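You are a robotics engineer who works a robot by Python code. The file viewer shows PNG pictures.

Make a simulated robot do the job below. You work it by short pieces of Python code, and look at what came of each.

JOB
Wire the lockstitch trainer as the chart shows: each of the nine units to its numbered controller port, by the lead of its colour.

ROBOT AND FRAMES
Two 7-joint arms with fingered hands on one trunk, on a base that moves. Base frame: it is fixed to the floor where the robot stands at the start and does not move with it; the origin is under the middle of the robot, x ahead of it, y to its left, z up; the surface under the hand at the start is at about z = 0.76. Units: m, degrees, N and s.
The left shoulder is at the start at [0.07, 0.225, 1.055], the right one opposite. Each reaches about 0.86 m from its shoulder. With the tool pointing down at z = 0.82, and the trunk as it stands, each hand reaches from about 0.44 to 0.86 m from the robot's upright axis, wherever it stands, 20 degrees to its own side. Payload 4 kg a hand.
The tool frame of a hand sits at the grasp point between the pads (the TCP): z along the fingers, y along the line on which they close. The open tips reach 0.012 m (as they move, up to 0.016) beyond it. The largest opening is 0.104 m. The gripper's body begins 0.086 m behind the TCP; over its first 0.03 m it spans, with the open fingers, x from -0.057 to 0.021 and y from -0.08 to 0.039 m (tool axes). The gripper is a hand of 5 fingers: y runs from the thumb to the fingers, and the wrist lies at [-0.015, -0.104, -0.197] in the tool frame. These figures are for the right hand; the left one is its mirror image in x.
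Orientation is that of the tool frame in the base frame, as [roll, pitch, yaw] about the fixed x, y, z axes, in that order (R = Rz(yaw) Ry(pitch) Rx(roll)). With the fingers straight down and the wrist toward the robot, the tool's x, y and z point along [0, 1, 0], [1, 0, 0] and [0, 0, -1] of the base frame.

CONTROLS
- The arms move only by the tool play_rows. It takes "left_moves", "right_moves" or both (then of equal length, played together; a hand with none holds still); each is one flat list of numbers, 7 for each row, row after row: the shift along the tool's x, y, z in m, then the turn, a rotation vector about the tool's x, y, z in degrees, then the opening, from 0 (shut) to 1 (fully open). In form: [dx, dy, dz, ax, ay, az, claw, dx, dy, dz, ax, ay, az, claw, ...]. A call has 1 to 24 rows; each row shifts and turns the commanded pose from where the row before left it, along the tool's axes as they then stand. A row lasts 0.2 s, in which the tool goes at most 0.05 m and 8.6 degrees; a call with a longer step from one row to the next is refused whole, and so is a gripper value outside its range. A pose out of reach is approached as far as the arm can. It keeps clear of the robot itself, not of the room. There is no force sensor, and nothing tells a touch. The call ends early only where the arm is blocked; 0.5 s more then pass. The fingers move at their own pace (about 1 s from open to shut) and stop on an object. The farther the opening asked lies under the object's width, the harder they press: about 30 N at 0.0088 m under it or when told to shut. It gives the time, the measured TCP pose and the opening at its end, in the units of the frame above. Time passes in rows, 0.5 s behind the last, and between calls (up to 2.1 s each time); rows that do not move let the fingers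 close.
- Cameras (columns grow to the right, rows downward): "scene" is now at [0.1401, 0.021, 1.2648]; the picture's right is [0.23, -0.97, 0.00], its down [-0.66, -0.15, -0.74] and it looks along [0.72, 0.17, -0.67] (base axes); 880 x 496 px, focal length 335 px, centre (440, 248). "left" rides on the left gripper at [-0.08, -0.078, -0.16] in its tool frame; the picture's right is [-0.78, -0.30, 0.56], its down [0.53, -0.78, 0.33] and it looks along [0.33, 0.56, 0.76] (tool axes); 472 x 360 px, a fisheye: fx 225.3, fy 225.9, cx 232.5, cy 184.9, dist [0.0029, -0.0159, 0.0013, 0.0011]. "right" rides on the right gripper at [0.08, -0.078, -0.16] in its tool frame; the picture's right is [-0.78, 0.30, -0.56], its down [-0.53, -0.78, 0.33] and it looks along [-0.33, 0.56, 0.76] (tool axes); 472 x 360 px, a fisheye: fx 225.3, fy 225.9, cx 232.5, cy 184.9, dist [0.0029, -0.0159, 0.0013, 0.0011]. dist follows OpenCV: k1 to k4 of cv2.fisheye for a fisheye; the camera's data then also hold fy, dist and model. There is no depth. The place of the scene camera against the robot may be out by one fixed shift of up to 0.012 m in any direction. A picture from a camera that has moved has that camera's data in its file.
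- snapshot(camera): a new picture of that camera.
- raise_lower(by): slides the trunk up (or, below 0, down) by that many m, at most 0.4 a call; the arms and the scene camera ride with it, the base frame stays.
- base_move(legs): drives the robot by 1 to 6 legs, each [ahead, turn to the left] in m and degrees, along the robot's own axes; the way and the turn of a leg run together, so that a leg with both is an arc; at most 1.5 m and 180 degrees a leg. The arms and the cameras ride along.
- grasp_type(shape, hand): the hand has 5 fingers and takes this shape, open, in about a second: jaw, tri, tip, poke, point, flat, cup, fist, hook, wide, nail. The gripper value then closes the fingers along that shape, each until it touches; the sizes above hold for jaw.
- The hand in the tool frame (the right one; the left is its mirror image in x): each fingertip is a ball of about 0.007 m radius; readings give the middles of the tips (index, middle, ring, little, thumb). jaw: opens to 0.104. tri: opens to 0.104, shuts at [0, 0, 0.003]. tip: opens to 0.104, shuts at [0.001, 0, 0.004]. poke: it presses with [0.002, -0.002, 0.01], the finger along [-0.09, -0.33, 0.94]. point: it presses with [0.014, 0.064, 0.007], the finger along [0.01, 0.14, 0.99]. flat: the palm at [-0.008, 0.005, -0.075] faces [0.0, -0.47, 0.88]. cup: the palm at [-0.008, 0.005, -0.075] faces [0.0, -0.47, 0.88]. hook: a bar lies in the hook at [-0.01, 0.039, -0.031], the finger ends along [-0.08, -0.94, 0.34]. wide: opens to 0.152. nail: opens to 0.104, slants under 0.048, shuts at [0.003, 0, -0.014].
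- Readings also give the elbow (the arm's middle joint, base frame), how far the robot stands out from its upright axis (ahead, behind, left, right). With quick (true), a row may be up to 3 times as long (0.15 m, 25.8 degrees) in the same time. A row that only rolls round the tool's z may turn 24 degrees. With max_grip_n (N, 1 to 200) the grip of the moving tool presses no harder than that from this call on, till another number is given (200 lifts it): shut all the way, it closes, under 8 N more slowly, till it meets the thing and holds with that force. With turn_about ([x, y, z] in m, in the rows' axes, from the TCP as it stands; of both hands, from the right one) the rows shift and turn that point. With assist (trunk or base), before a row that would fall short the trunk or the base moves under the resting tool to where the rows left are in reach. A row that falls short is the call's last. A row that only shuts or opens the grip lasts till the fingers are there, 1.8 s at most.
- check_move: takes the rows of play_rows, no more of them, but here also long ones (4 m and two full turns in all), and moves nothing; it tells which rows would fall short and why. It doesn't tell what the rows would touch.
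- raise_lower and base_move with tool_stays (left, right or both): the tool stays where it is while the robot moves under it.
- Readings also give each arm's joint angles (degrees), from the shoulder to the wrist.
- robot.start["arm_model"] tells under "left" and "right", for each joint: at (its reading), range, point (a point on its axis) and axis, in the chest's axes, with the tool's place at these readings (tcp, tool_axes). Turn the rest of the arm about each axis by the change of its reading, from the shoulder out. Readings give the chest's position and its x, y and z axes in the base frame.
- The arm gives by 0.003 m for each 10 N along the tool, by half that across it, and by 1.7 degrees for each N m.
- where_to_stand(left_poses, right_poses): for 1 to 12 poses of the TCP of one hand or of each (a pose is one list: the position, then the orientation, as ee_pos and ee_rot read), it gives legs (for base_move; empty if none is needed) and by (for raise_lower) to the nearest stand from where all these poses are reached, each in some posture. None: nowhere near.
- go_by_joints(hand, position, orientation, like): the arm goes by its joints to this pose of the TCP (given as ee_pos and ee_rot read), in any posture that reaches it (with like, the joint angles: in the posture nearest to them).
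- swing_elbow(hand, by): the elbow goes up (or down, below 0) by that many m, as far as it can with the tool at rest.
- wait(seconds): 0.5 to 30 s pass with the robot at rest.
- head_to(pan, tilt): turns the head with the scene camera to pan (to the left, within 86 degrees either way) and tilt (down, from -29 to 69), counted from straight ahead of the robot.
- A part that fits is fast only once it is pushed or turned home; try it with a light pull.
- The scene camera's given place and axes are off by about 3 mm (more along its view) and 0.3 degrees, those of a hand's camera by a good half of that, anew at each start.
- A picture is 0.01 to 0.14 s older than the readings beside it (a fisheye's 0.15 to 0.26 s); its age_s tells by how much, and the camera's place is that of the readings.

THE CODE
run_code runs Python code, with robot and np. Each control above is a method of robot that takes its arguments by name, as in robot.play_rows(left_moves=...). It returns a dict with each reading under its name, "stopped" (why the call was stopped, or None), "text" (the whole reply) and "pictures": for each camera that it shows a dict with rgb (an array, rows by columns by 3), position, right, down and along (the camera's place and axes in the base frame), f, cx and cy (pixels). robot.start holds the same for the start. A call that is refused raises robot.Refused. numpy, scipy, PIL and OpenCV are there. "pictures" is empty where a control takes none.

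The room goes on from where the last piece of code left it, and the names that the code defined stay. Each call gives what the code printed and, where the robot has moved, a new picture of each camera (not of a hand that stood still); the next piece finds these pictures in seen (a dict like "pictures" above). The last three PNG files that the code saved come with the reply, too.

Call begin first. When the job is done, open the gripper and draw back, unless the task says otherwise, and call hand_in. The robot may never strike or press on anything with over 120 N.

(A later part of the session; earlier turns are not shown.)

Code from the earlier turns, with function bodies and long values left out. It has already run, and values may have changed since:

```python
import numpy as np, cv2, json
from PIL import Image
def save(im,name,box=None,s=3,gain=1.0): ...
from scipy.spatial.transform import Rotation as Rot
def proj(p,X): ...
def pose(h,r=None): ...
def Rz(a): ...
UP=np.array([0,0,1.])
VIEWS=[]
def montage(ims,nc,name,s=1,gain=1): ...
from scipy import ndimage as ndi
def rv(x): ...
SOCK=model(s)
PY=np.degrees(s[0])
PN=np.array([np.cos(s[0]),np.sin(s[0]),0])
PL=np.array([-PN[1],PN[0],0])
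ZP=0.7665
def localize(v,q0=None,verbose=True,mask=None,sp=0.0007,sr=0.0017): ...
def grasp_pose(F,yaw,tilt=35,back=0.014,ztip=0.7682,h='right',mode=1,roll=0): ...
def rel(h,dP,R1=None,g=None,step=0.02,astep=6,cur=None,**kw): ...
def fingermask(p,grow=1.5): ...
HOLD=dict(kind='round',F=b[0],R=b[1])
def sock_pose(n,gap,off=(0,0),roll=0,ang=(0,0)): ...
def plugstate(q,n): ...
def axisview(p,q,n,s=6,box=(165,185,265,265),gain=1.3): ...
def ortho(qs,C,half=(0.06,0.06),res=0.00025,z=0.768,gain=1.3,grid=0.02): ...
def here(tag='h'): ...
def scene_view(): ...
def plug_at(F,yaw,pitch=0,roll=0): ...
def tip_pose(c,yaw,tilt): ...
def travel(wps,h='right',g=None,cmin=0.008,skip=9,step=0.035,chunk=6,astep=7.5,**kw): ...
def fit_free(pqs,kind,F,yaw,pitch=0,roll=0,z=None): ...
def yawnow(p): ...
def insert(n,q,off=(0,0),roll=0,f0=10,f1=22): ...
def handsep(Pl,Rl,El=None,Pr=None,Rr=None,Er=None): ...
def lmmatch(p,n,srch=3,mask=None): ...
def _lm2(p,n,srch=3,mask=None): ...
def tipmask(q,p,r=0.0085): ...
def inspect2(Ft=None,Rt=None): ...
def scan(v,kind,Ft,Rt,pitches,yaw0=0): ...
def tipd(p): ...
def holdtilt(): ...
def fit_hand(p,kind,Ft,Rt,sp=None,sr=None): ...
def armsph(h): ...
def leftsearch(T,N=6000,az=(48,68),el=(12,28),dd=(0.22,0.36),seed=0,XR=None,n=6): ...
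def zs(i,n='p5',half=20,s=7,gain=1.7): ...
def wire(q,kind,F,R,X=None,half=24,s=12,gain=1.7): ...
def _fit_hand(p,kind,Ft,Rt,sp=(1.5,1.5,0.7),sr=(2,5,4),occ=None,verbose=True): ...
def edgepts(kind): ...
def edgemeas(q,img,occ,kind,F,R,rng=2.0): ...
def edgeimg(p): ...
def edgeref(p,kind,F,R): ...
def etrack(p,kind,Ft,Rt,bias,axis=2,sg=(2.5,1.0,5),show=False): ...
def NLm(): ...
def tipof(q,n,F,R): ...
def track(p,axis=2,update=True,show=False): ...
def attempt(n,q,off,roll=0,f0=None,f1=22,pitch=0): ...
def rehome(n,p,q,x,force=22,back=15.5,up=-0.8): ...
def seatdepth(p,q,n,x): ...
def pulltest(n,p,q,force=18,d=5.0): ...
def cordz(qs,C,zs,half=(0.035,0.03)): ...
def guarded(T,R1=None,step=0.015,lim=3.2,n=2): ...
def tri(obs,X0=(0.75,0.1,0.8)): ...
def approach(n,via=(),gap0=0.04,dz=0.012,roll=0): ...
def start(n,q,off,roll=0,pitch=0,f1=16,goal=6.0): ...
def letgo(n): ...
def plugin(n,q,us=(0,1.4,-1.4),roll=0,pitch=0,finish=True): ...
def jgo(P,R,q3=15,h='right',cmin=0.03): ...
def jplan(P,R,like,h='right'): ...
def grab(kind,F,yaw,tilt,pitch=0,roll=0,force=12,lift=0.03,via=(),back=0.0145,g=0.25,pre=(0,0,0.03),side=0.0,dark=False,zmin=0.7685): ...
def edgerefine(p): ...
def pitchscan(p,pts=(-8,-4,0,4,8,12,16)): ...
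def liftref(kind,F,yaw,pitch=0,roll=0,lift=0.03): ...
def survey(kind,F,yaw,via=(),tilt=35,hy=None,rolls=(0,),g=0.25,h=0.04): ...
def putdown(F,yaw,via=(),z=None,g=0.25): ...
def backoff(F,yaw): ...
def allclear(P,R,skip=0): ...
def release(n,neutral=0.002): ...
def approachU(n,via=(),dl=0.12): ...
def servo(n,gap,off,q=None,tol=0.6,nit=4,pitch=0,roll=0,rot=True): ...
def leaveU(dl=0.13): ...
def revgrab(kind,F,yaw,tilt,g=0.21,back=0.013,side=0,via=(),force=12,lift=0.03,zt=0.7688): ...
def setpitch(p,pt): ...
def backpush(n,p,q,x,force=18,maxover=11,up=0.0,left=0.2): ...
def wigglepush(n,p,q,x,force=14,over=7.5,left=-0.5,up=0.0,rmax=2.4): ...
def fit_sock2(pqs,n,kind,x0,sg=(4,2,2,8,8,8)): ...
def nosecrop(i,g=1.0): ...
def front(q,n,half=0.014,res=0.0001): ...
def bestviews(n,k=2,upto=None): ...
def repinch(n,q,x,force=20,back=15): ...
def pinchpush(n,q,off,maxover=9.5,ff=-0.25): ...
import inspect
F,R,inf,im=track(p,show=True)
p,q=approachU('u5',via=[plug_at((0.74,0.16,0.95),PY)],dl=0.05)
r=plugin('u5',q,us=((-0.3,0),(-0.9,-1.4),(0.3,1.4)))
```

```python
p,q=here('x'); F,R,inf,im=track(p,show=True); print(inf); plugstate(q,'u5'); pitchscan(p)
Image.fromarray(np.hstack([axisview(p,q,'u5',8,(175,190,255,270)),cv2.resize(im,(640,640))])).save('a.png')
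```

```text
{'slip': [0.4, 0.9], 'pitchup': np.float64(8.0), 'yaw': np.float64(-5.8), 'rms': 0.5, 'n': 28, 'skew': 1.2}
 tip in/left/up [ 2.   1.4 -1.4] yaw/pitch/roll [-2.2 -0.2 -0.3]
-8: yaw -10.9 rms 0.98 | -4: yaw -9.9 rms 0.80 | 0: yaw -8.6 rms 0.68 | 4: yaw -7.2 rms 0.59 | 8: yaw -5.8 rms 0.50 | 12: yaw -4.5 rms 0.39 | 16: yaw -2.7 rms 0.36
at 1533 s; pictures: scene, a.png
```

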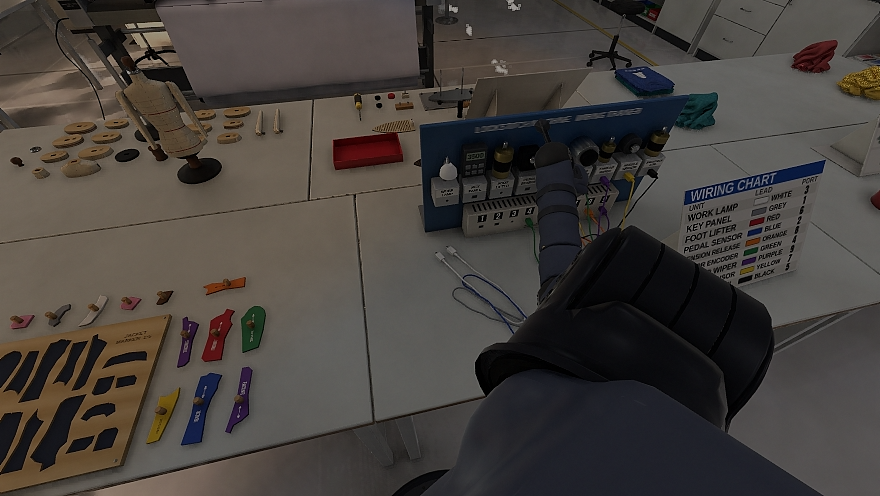

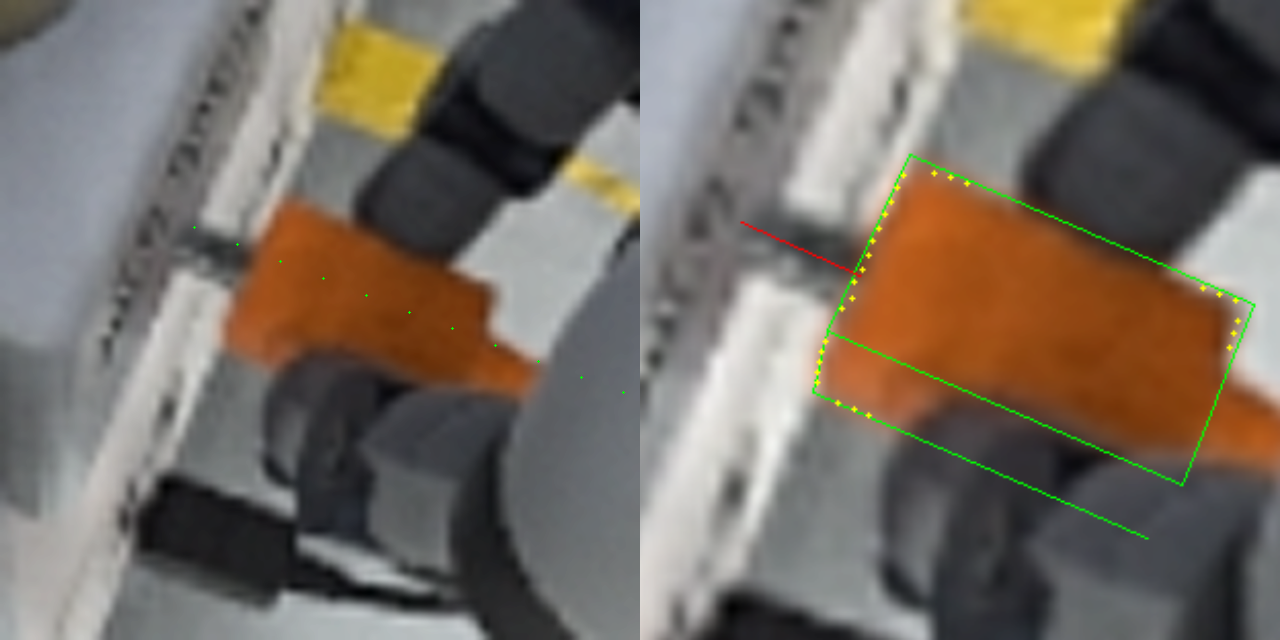

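```python
rel('right',-PN*0.012,step=0.004,max_grip_n=12); rel('right',-PN*0.05+PL*0.02,step=0.015)
p,q=here('x'); F,R,inf,im=track(p,show=True); print(inf)
piv=np.array([-0.014,0,0.002]); ims=[]
for pt in (0,8,12,16,20,24,28):
    R=HOLD['Rr']@rv(np.radians([0,-pt,0])); F=HOLD['Fr']+HOLD['Rr']@piv-R@piv
    F,R,x,rms,nw,im=etrack(p,HOLD['kind'],F,R,HOLD['bias'],sg=(2.5,1,20),show=True); print(pt,np.round(x,1),round(rms,2)); ims.append(im)
montage(ims,4,'a.png'); save(p['rgb'],'b.png',None,2.2,1.2)
```

```text
{'slip': [0.8, 0.9], 'pitchup': np.float64(8.0), 'yaw': np.float64(-6.4), 'rms': 0.62, 'n': 28, 'skew': 1.5}
0 [ 0.6  0.9 -9.3] 0.75
8 [ 0.8  0.9 -6.5] 0.62
12 [ 0.8  0.8 -4.5] 0.64
16 [ 1.1  0.9 -2.9] 0.66
20 [ 1.6  0.9 -1.5] 0.69
24 [ 2.1  1.5 -2. ] 0.77
28 [ 2.7  1.6 -0.5] 0.95
at 1536 s; pictures: scene, right, a.png, b.png
```

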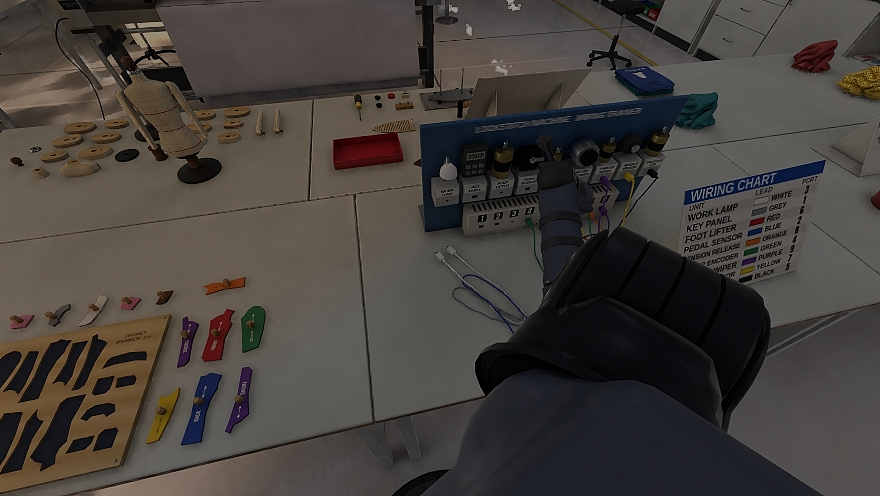

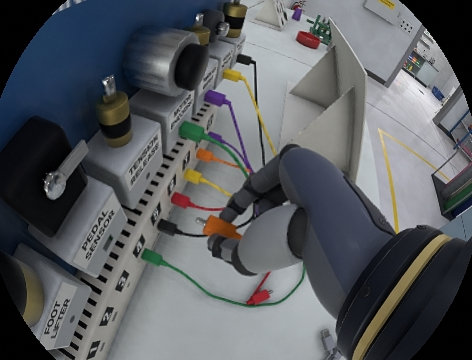

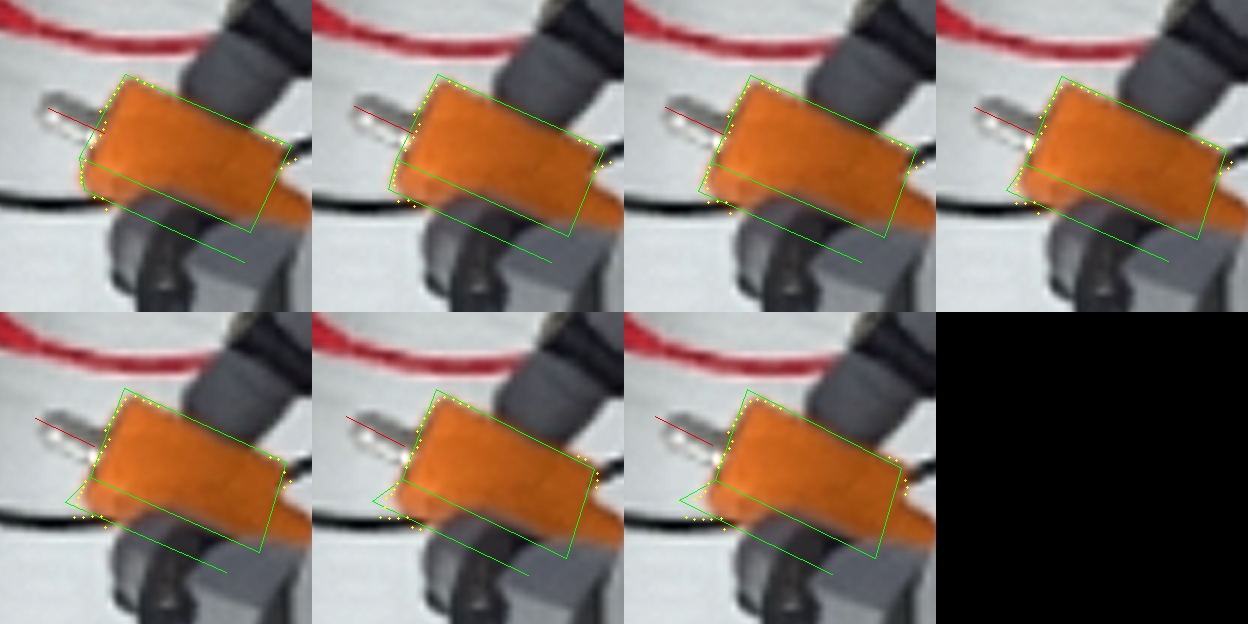

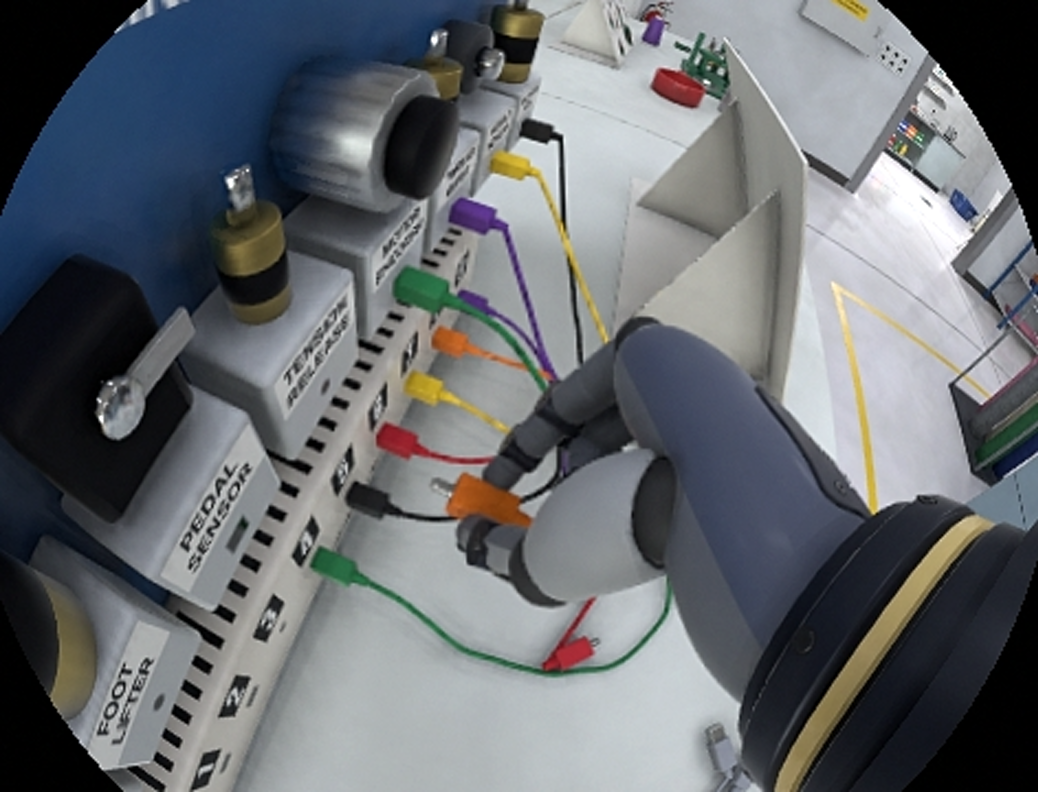

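```python
ims=[]
for pt in (0,8,16):
    R=HOLD['Rr']@rv(np.radians([0,-pt,-9+pt*0.4])); F=HOLD['Fr']+HOLD['Rr']@(piv+[0.0007,0.0009,0])-R@piv
    c=_fit_hand(p,'round',F,R,(2,1.0,0.7),(8,8,8)); ims.append(c[2])
    print(pt,np.round(Rot.from_matrix(HOLD['Rr'].T@c[1]).as_rotvec(degrees=True),1))
Image.fromarray(np.hstack(ims)).save('a.png')
```

```text
 in hand d [ -0.1  -0.6  -0.9   6.4 -15.1   6. ] sd [0.1 0.2 0.5 1.  0.8 0.5] rms 2.79
0 [  5.2 -15.5  -2.9]
 in hand d [-0.3 -0.6 -1.   5.9 -8.3  3. ] sd [0.1 0.2 0.5 1.1 0.8 0.5] rms 2.78
8 [  5.2 -16.5  -2.4]
 in hand d [-0.5 -0.7 -1.   5.7  0.2 -1. ] sd [0.1 0.2 0.5 1.  0.8 0.5] rms 2.78
16 [  5.8 -15.9  -2.7]
at 1536 s; pictures: a.png
```

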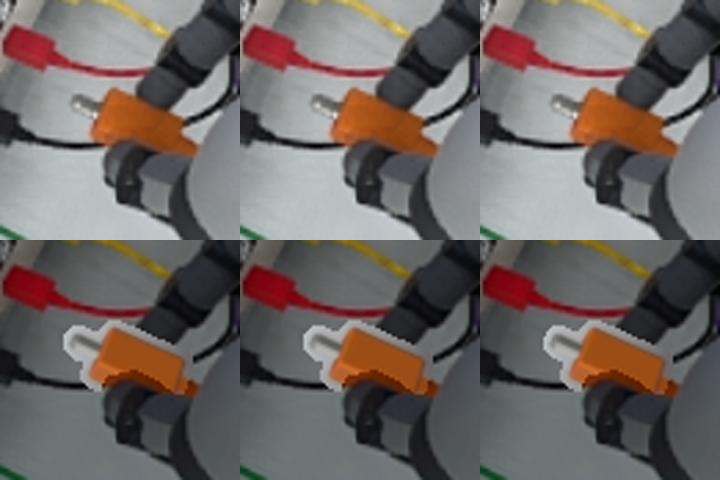

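```python
HOLD.update(F=c[0],R=c[1]); print(holdtilt())
P,R=pose('right')
travel([plug_at((0.72,0.135,0.90),15,-8),plug_at((0.64,0.10,0.86),35,-6)],step=0.025)
p,q=here('c'); save(p['rgb'],'a.png',None,2.2,1.2)
Image.fromarray(ortho([q],(0.66,0.10),(0.18,0.2),0.0005,grid=0.05,gain=1.1)).save('b.png')
```

```text
16.001537515488337
 travel err [-2.8  2.5 -2.7] q [-36, 8, 60, 104, 14, -46, 59] clear (0.139, 'table', 9)
at 1540 s; pictures: scene, right, a.png, b.png
```

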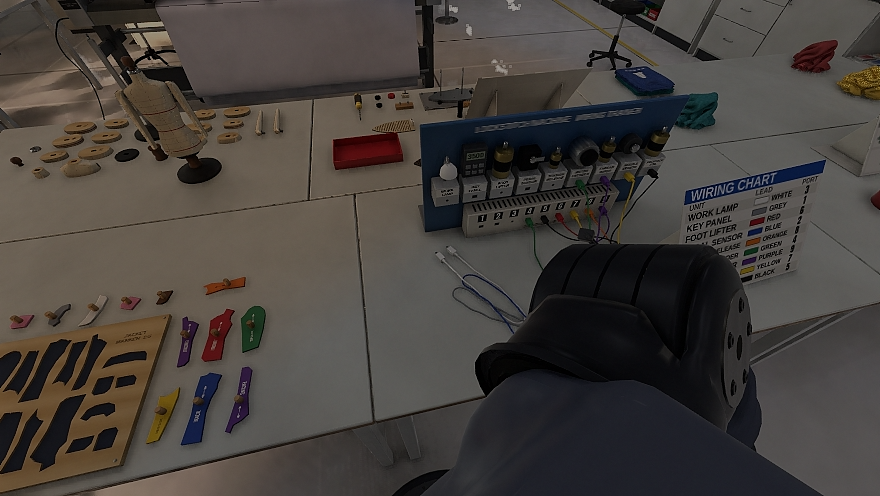

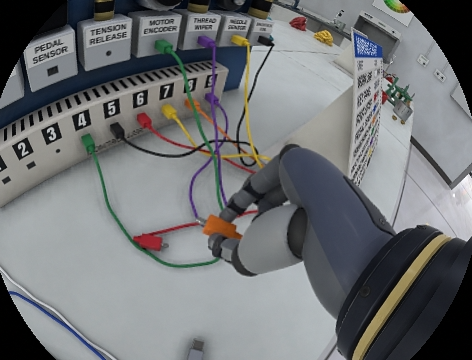

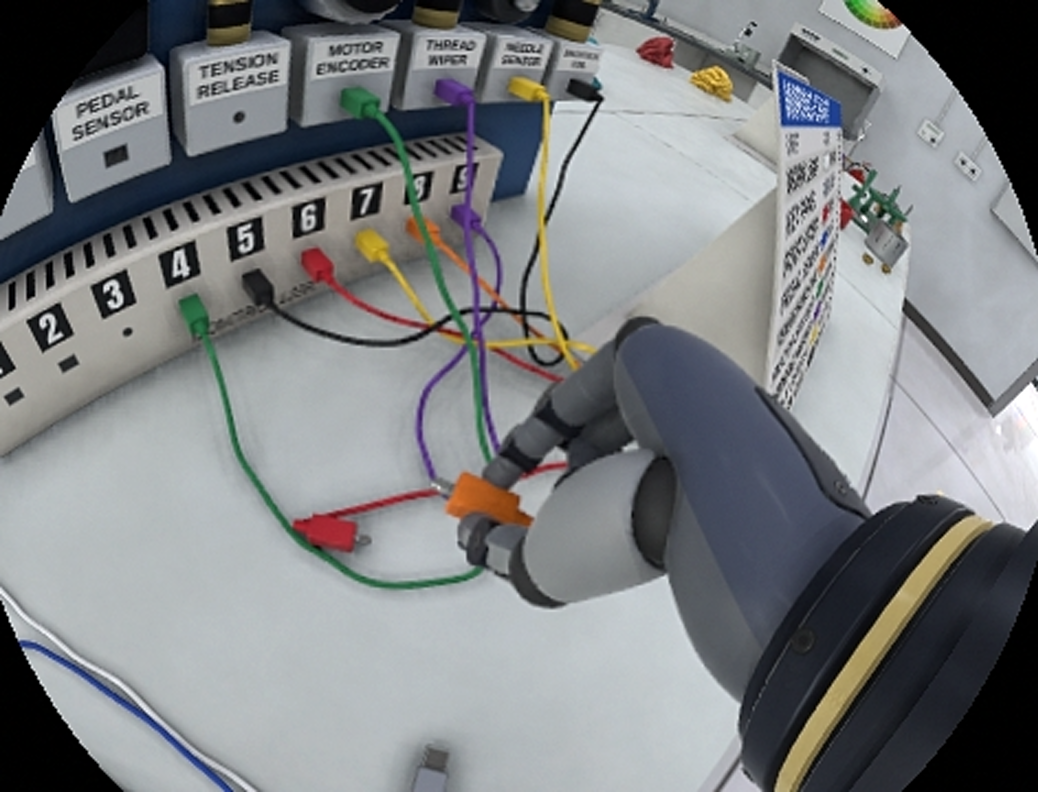

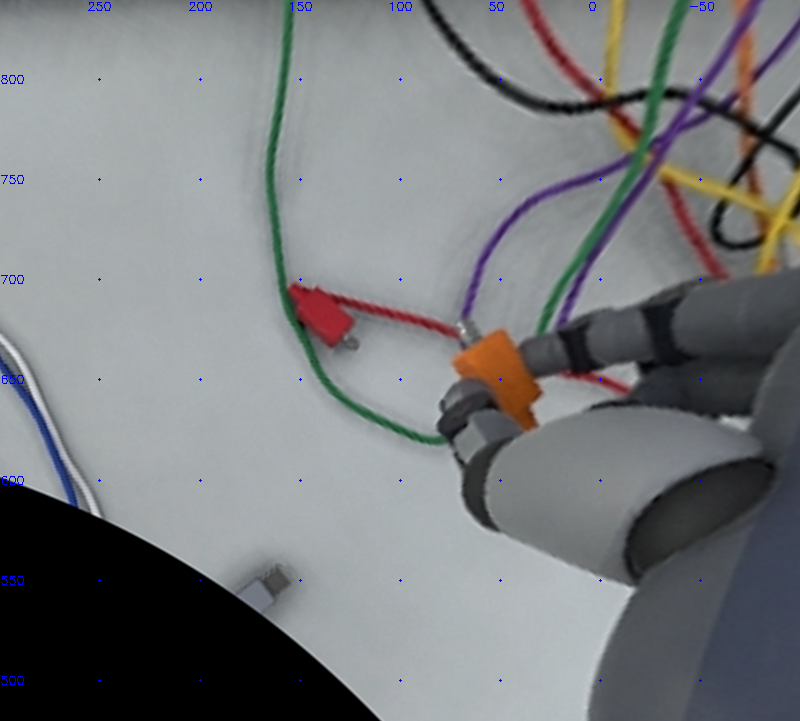

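```python
r=putdown((0.585,0.112),62,via=[plug_at((0.585,0.09,0.83),58,-4)])
pqs=survey('round',(0.585,0.112),62,hy=62)
Image.fromarray(np.hstack([pqs[0][0]['rgb'],pqs[1][0]['rgb']])).save('a.png')
```

```text
 travel err [1.4 0.1 1.7] q [-54, 19, 42, 89, 39, -15, 38] clear (0.067, 'table', 9)
 travel err [-0.8 -2.4  1.4] q [-49, 7, 65, 82, 99, -41, -21] clear (0.086, 'table', 9)
 travel err [ 1.8  2.  -1.7] q [-44, 14, 64, 74, 98, -41, -22] clear (0.068, 'table', 9)
at 1552 s; pictures: scene, right, b.png, a.png
```

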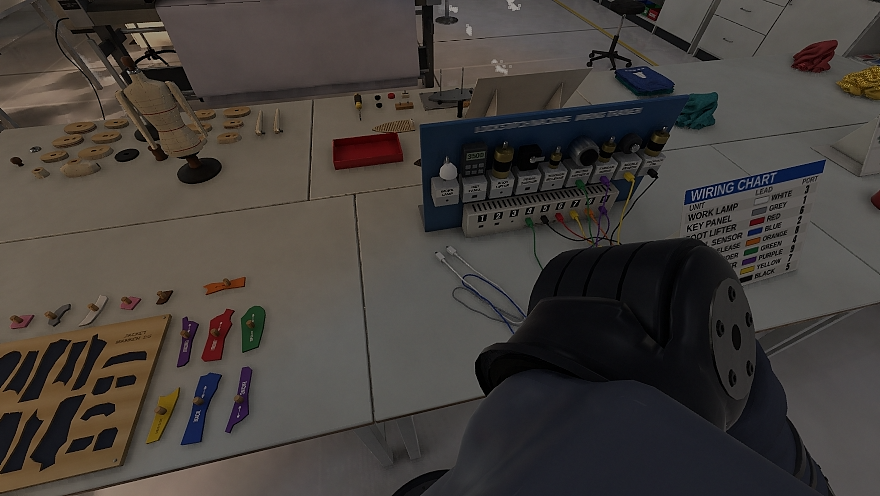

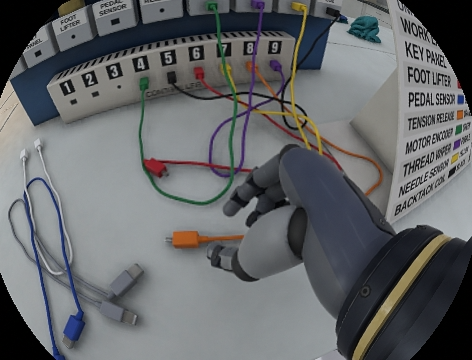

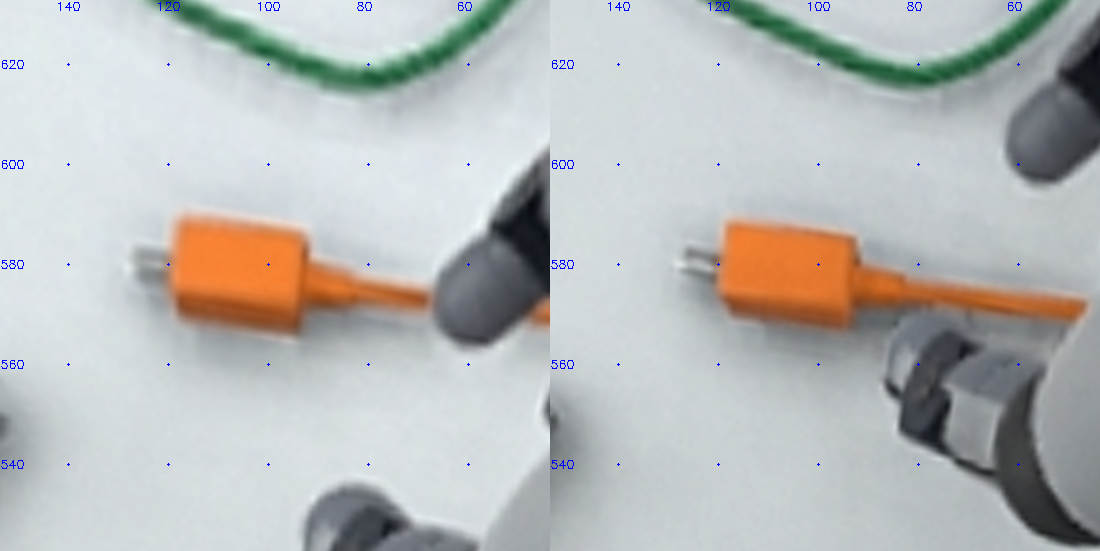

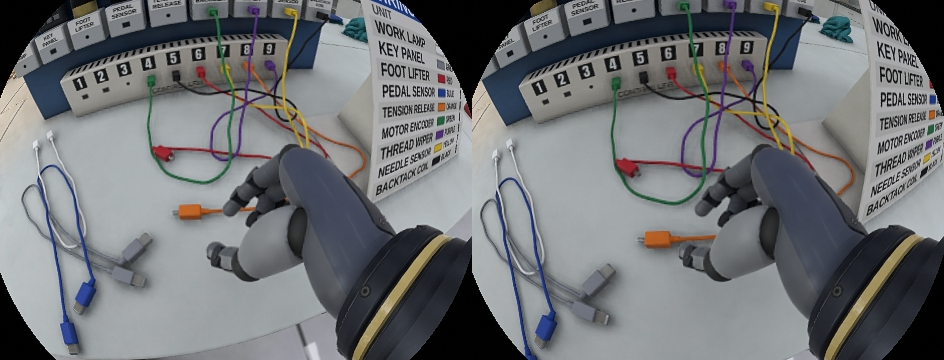

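```python
if '_fingermask0' not in globals(): _fingermask0=fingermask
XM={'f':None}
def fingermask(p,*a,**k):
    m=_fingermask0(p,*a,**k)
    if XM['f'] is not None: m=(m>0)|XM['f'](p)
    return m
def redmask(p):
    im=cv2.GaussianBlur(p['rgb'].astype(np.float32),(0,0),0.7); R_,G_,B_=im[...,0],im[...,1],im[...,2]
    m=(R_>G_*1.7+10)&(B_>G_-4); m=ndi.binary_opening(m,np.ones((2,2))); return ndi.binary_dilation(m,iterations=1)
print(_fingermask0(pqs[1][0]).dtype)
x,ims=fit_free(pqs,'round',(0.580,0.119),83)
r=grab('round',np.r_[x[:2]/1000,ZP],x[3],38,g=0.24,back=0.0155)
if r:
    p,q=r; pitchscan(p); c=_fit_hand(p,'round',HOLD['F'],HOLD['R'],(2,1.0,0.7),(8,8,8))
    save(np.where(redmask(p)[...,None],[0,255,255],p['rgb']).astype(np.uint8),'c.png',(120,60,360,280),3)
```

```text
bool
 free fit [580.2 118.8 766.9  82.1   0.9  -2.5] sd [0.1 0.1 0.3 0.3 0.6 0.7] rms 1.25
 travel err [-2.1  0.2 -0.6] q [-38, 22, 62, 59, 105, -58, -44] clear (0.043, 'table', 9)
 refit [580.3 118.5  82.6] rms 1.61
 off [-0.3 -0.1  0.7]
 shut w 0.0095 tips [0.0013 0.01   0.004 ] [ 0.001  -0.015   0.0039]
 refit [578.  119.2  85.1] rms 2.34
 tips rel. plug [[-15.9, -12.8, 2.8], [-14.0, 13.2, 2.8]]
 in hand d [ 0.2 -0.2 -0.1  0.   0.1 -1. ] sd [0.1 0.1 0.1 0.5 0.3 0.3] rms 2.63
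 edge refine [-0.4  0.2 -0.3] 0.3
 bias [-0.5 -0.3 -0.5  0.   0.4]
 hold F [10.7 -2.4 15.1] tilt 37.9
-8: yaw -1.1 rms 0.43 | -4: yaw -1.2 rms 0.23 | 0: yaw 0.2 rms 0.14 | 4: yaw 1.3 rms 0.24 | 8: yaw 2.9 rms 0.38 | 12: yaw 5.2 rms 0.55 | 16: yaw 7.2 rms 0.71
 in hand d [ 0.7 -0.7 -1.3  0.3  0.4  0.1] sd [0.1 0.2 0.5 1.3 0.8 0.4] rms 2.69
at 1561 s; pictures: scene, right, b.png, a.png, c.png
```

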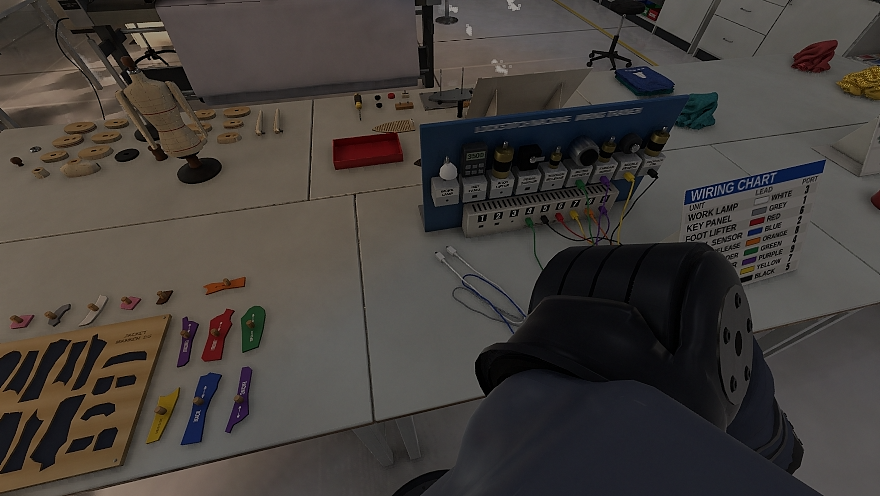

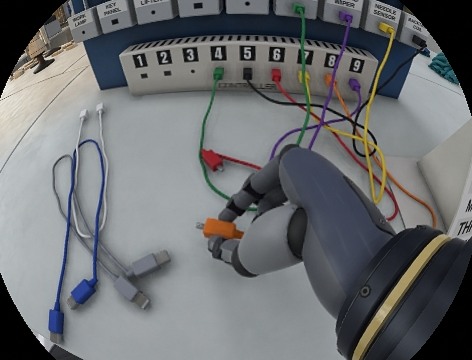

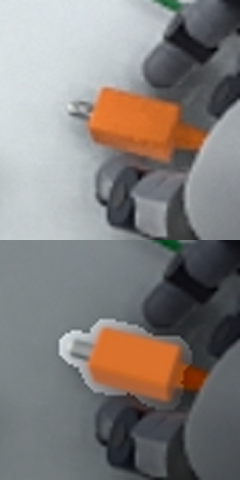

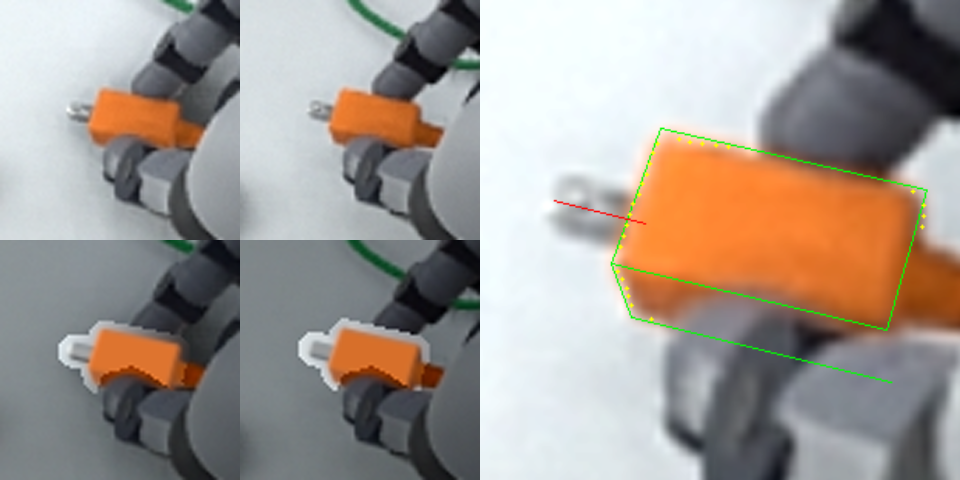

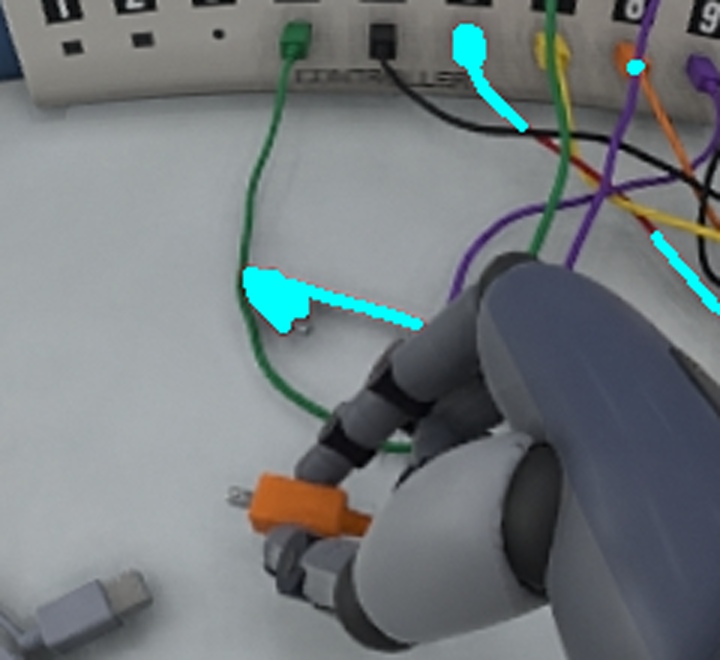

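```python
def photopitch(p):
    c=_fit_hand(p,HOLD['kind'],HOLD['F'],HOLD['R'],(2,1.0,0.5),(6,10,8)); a=Rot.from_matrix(HOLD['Rr'].T@c[1]).as_rotvec(degrees=True)
    print(' photo: roll %.1f pitchup %.1f yaw %.1f'%(a[0],-a[1],a[2])); return -a[1],c
XM['f']=redmask
P1,R1=sock_pose('u5',0.045); P2,R2=sock_pose('u5',0.016)
travel([plug_at((0.60,0.11,0.85),65),plug_at((0.68,0.115,0.91),25),(P1+UP*0.015+PL*0.01,R1),(P2,R2)],step=0.03,chunk=8)
p,q=here('pre'); F,R,inf,im=track(p,show=True); print(inf); plugstate(q,'u5'); pitchscan(p); pt,c=photopitch(p)
Image.fromarray(np.hstack([axisview(p,q,'u5',4,(160,170,280,290)),cv2.resize(im,(480,480)),c[2]])).save('a.png')
```

```text
travel err [2.1 1.4 3.4] q [5, 22, 60, 85, -19, -62, 86] clear (0.071, 'units', 10)
{'slip': [0.5, -0.3], 'pitchup': np.float64(-0.0), 'yaw': np.float64(-1.7), 'rms': 0.28, 'n': 27, 'skew': -0.6}
 tip in/left/up [-13.6   0.7   3.8] yaw/pitch/roll [-1.5 -0.4  0.3]
-8: yaw -1.6 rms 0.60 | -4: yaw -1.6 rms 0.40 | 0: yaw -1.7 rms 0.28 | 4: yaw -0.1 rms 0.28 | 8: yaw 1.2 rms 0.35 | 12: yaw 2.6 rms 0.46 | 16: yaw 4.1 rms 0.58
 in hand d [ 0.9 -0.2  0.2  2.  -7.4  1.1] sd [0.1 0.2 0.4 1.2 0.8 0.4] rms 3.08
 photo: roll 1.9 pitchup 7.4 yaw -0.6
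at 1566 s; pictures: scene, right, a.png
```

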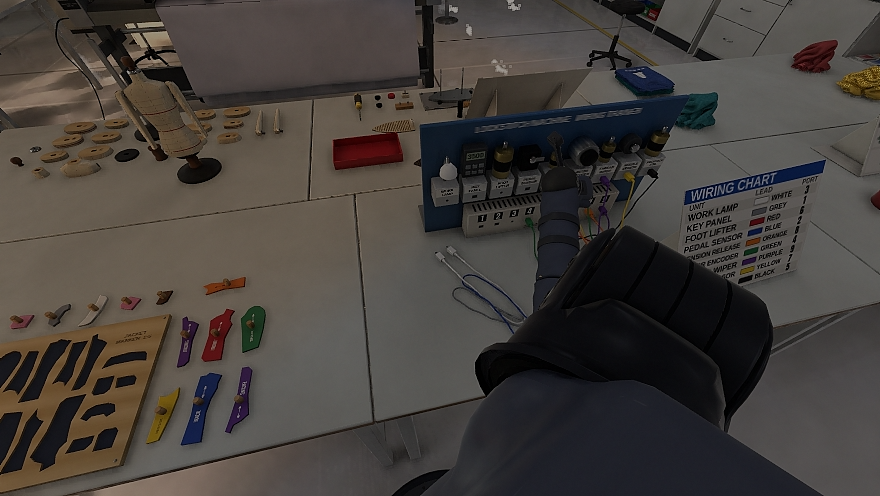

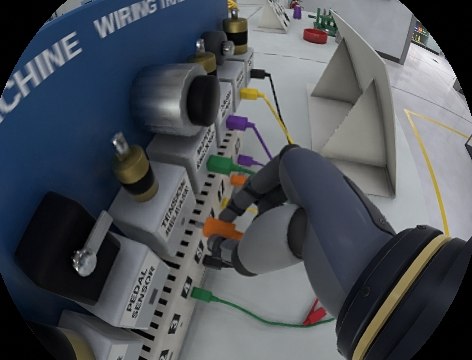

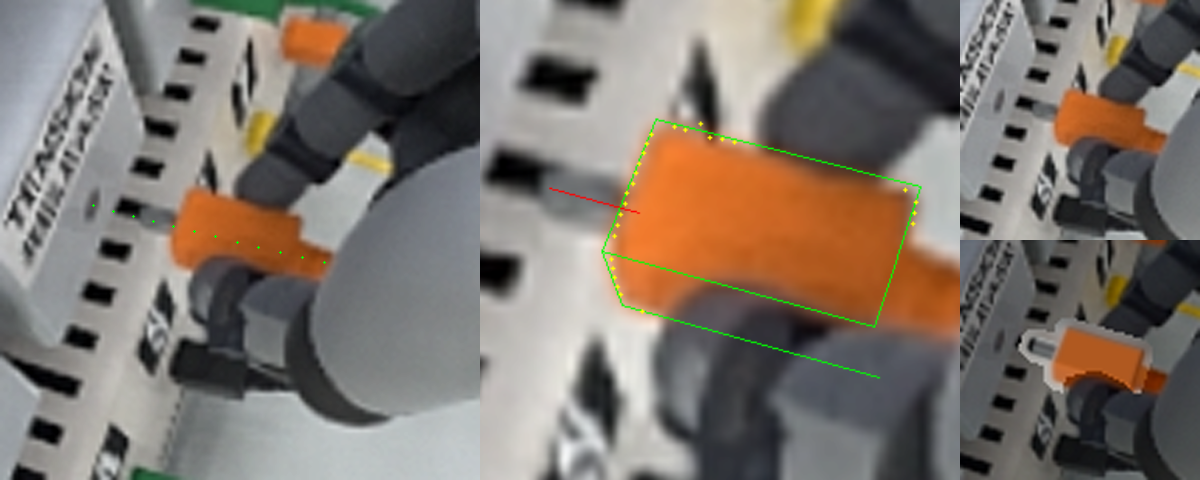

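```python
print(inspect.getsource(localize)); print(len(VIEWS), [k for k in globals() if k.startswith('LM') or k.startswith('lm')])
print(np.round(SOCK['u5'],4),np.round(SOCK['u6'],4),np.round(SOCK['u4'],4))
def faceimg(q,n,half=0.012,res=0.0001):
    s=np.arange(half,-half,-res); G=SOCK[n]+s[None,:,None]*PL+s[:,None,None]*UP
    uv=proj(q,G).astype(np.float32); im=cv2.remap(q['rgb'],uv[...,0],uv[...,1],cv2.INTER_CUBIC); im=np.clip(im*1.3,0,255).astype(np.uint8); m=len(s)//2
    cv2.line(im,(m,0),(m,2*m),(0,255,0),1); cv2.line(im,(0,m),(2*m,m),(0,255,0),1); return im
ims=[]
for v in VIEWS[-60:]:
    if v['cam']!='right': continue
    d=v['position']-SOCK['u5']; 
    if np.linalg.norm(d)<0.4 and -d@PN/np.linalg.norm(d)>0.15:
        qq=localize(v,verbose=False,mask=fingermask(v).astype(np.uint8)); u=proj(qq,SOCK['u5'])
        if 10<u[0]<460 and 10<u[1]<350: im=faceimg(qq,'u5'); cv2.putText(im,'%.0f %.2f'%(np.linalg.norm(d)*1000,-d@PN/np.linalg.norm(d)),(2,14),0,0.5,(255,255,0),1); ims.append(im)
print(len(ims)); montage(ims[-18:],6,'a.png')
```

```text
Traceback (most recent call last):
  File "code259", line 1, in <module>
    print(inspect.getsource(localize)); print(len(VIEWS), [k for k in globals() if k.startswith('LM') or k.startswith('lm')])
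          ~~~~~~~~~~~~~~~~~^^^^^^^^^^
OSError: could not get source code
at 1566 s; pictures: none, as the robot has not moved
```

```python
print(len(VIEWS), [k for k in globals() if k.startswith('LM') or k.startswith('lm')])
print(np.round(SOCK['u5'],4),np.round(SOCK['u6'],4),np.round(SOCK['u4'],4))
def faceimg(q,n,half=0.012,res=0.0001):
    s=np.arange(half,-half,-res); G=SOCK[n]+s[None,:,None]*PL+s[:,None,None]*UP
    uv=proj(q,G).astype(np.float32); im=cv2.remap(q['rgb'],uv[...,0],uv[...,1],cv2.INTER_CUBIC); im=np.clip(im*1.3,0,255).astype(np.uint8); m=len(s)//2
    cv2.line(im,(m,0),(m,2*m),(0,255,0),1); cv2.line(im,(0,m),(2*m,m),(0,255,0),1); return im
ims=[]
for v in VIEWS[-60:]:
    if v['cam']!='right': continue
    d=v['position']-SOCK['u5']; 
    if np.linalg.norm(d)<0.4 and -d@PN/np.linalg.norm(d)>0.15:
        qq=localize(v,verbose=False,mask=fingermask(v).astype(np.uint8)); u=proj(qq,SOCK['u5'])
        if 10<u[0]<460 and 10<u[1]<350: im=faceimg(qq,'u5'); cv2.putText(im,'%.0f %.2f'%(np.linalg.norm(d)*1000,-d@PN/np.linalg.norm(d)),(2,14),0,0.5,(255,255,0),1); ims.append(im)
print(len(ims)); montage(ims[-18:],6,'a.png')
```

```text
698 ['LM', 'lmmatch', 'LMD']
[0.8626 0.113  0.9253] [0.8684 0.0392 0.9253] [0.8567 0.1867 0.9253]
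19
at 1566 s; pictures: a.png
```

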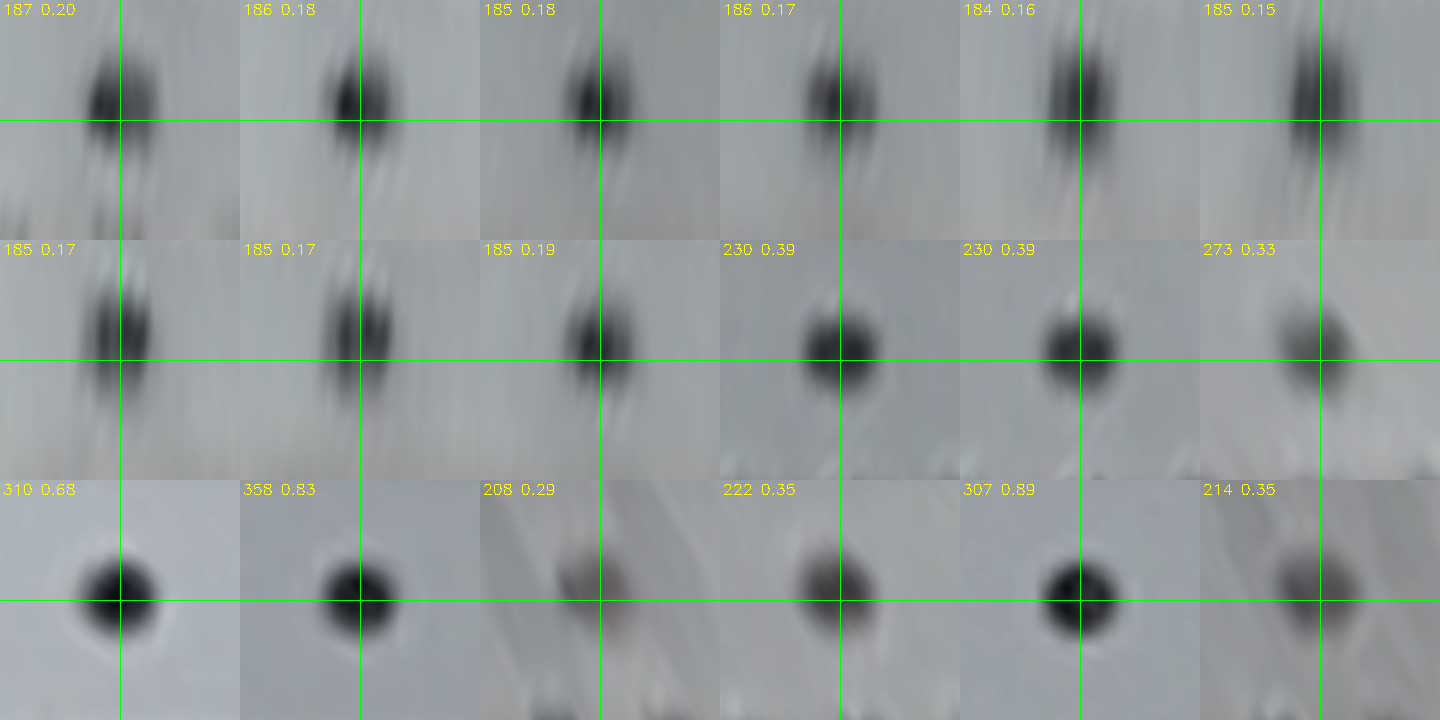

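```python
p,q=here('pre'); track(p); pitchscan(p); pt,c=photopitch(p)
setpitch(p,round(min(max(pt-1.5,3),10)))
r=plugin('u5',q,us=((-0.2,-0.2),(-0.7,-1.5),(0.4,1.2)))
```

```text
-8: yaw -1.7 rms 0.57 | -4: yaw -1.5 rms 0.37 | 0: yaw -1.3 rms 0.29 | 4: yaw -0.0 rms 0.30 | 8: yaw 1.2 rms 0.39 | 12: yaw 2.6 rms 0.49 | 16: yaw 4.3 rms 0.60
 in hand d [ 1.1 -0.2  0.1  2.7 -7.   0.3] sd [0.1 0.2 0.4 1.4 0.7 0.4] rms 3.12
 photo: roll 2.6 pitchup 7.0 yaw -0.9
 pitch 5 yaw 0.3 tilt 32.9
try (-0.2, -0.2)
  servo tip [-4.9  0.1 -0.2] ang 0.3 lm 10 {'slip': [0.6, -0.3], 'pitchup': 5.0, 'yaw': 0.4, 'rms': 0.45, 'n': 28.0, 'skew': -1.2} (0.055, 'units', 13)
  servo tip [-1.7 -0.4  0.2] ang 0.5 lm 9 {'slip': [0.5, -0.2], 'pitchup': 5.0, 'yaw': 0.7, 'rms': 0.33, 'n': 27.0, 'skew': -2.0} (0.054, 'units', 10)
  in 0:0.1/0.1(-0.0,-0.1)y1 2:0.9/0.9(-0.3,-1.0)y1 4:2.8/2.3(-0.4,-0.2)y0 6:3.6/2.8(-0.1,0.2)y1 9:5.5/4.4(-0.0,0.1)y2 12:6.2/4.9(-0.1,0.4)y3 14:7.2/5.5(0.3,0.4)y5 17:10.9/9.9(-0.2,-1.0)y2 {'slip': [-0.5, -0.7], 'pitchup': np.float64(5.0), 'yaw': np.float64(2.1), 'rms': 0.35, 'n': 25, 'skew': -0.3}
 free in socket [ 0.7 -0.4  0.  -0.6]
 shut w 0.0 tips [0.0013 0.0059 0.005 ] [ 0.0002 -0.0087  0.0036]
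  cmd -32.2 hand [-33.8  -0.4   0.2] plug [ 0.1 -0.   0.  -1.1] tips [ 1.  14.5  1.1]
  cmd -30.0 hand [-33.5  -0.3   0.5] plug [ 0.1 -0.   0.  -0.4] tips [ 2.2 14.7  1.5]
  cmd -27.8 hand [-32.9  -0.4   0.3] plug [ 0.1  0.   0.  -0.3] tips [ 2.3 13.3  1.3]
 seated u5 body front in/left/up [ 0.2 -0.1 -0.1] ang [-1.5 -3.8  4.2] rms 2.51
 edge depth [-0.3  0.2  0.  -1.8]
 shut w 0.0083 tips [0.0009 0.0109 0.0038] [ 0.0001 -0.0125  0.0025]
 pull: before -0.1 under pull -0.2, hand -18.7 (cmd -20.8)
 seated u5 body front in/left/up [-0.2 -0.1 -0.2] ang [ 0.  -2.2  1.5] rms 2.29
RESULT u5 seated
at 1603 s; pictures: scene, right, c.png, b.png, a.png
```

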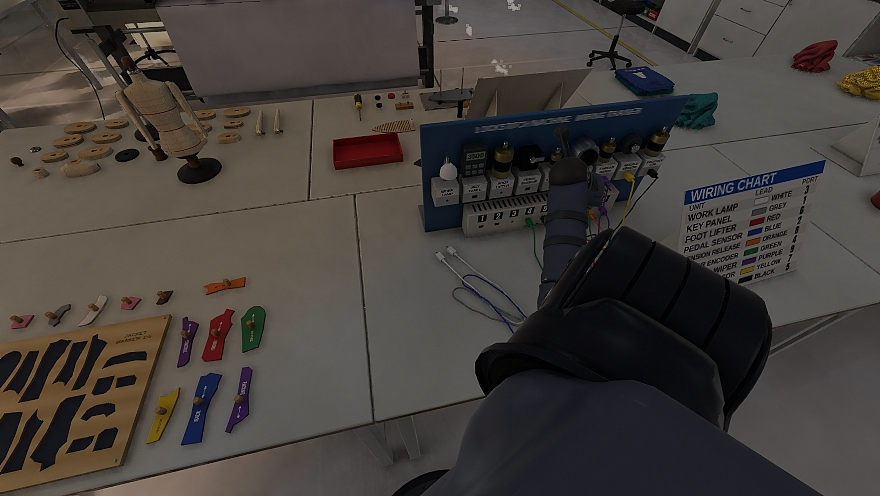

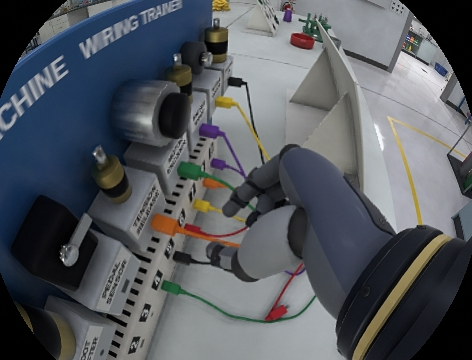

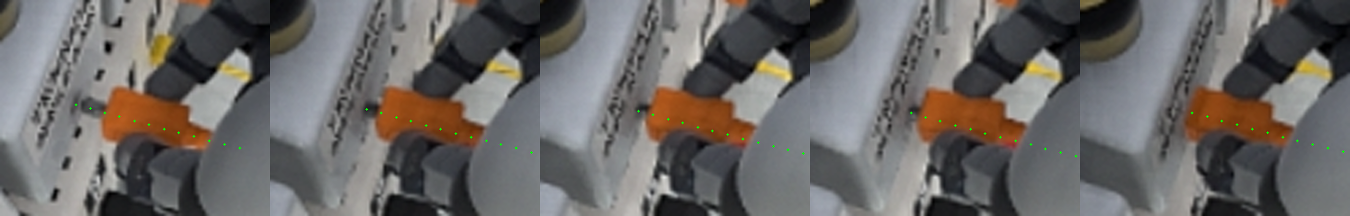

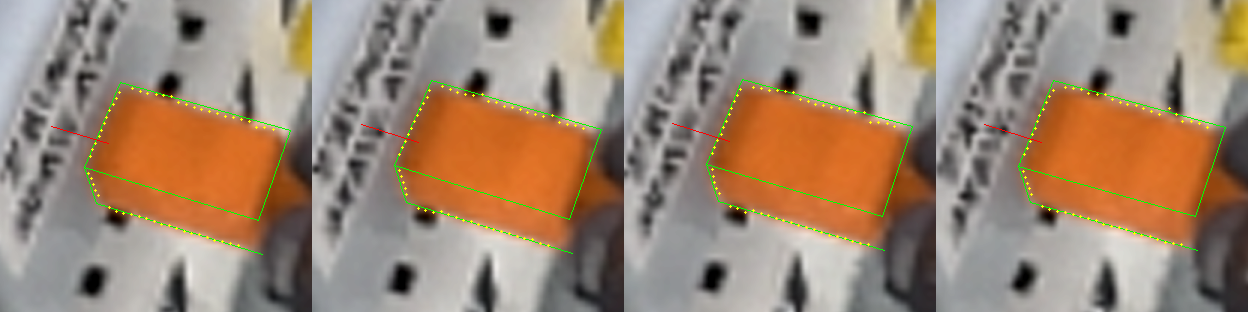

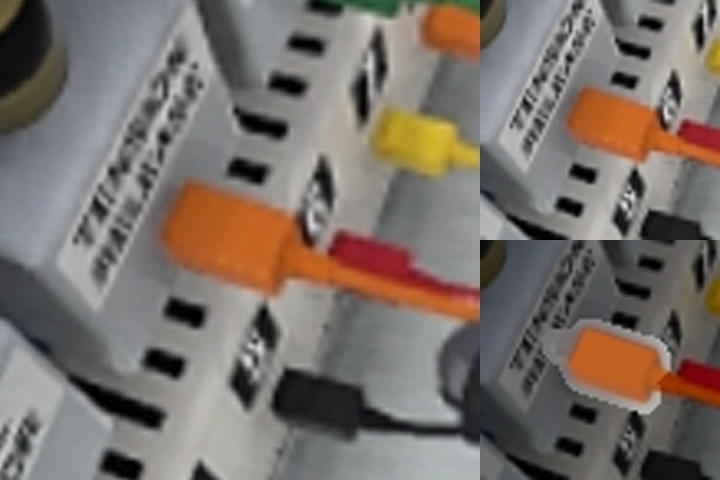

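```python
XM['f']=None
leaveU(0.14); p0,q0=here('o0')
travel([tip_pose((0.70,0.30,0.92),10,38)]); p1,q1=here('o1')
for F,y in [((0.815,0.405),27),((0.795,0.44),27)]:
    for t in (36,40,44):
        P,R=grasp_pose(np.r_[F,ZP],y,t); print(F,t,allclear(P,R,9),allclear(P+UP*0.03,R,9))
Image.fromarray(np.hstack([p0['rgb'],p1['rgb']])).save('a.png')
qs=scene_view(); Image.fromarray(ortho([qs],(0.66,0.32),(0.22,0.18),0.0005,grid=0.05)).save('b.png')
```

```text
travel err [ 1.8 -1.   0. ] q [7, 12, 44, 105, -31, -85, 90] clear (0.099, 'units', 10)
 travel err [-1.1 -0.9 -1.2] q [-18, 12, 28, 118, -25, -81, 113] clear (0.158, 'lamp', 13)
(0.815, 0.405) 36 {'table': (0.03, 9)} {}
(0.815, 0.405) 40 {'table': (0.024, 9)} {'table': (0.054, 9)}
(0.815, 0.405) 44 {'table': (0.019, 9)} {'table': (0.049, 9)}
(0.795, 0.44) 36 {'table': (0.03, 9)} {}
(0.795, 0.44) 40 {'table': (0.024, 9)} {'table': (0.054, 9)}
(0.795, 0.44) 44 {'table': (0.019, 9)} {'table': (0.049, 9)}
 loc sc n 22 shift [-0.1 -0.  -0.4] [-0.   -0.02 -0.01] sd [1.51 1.32 1.39] res 0.04
at 1607 s; pictures: scene, right, a.png, b.png
```

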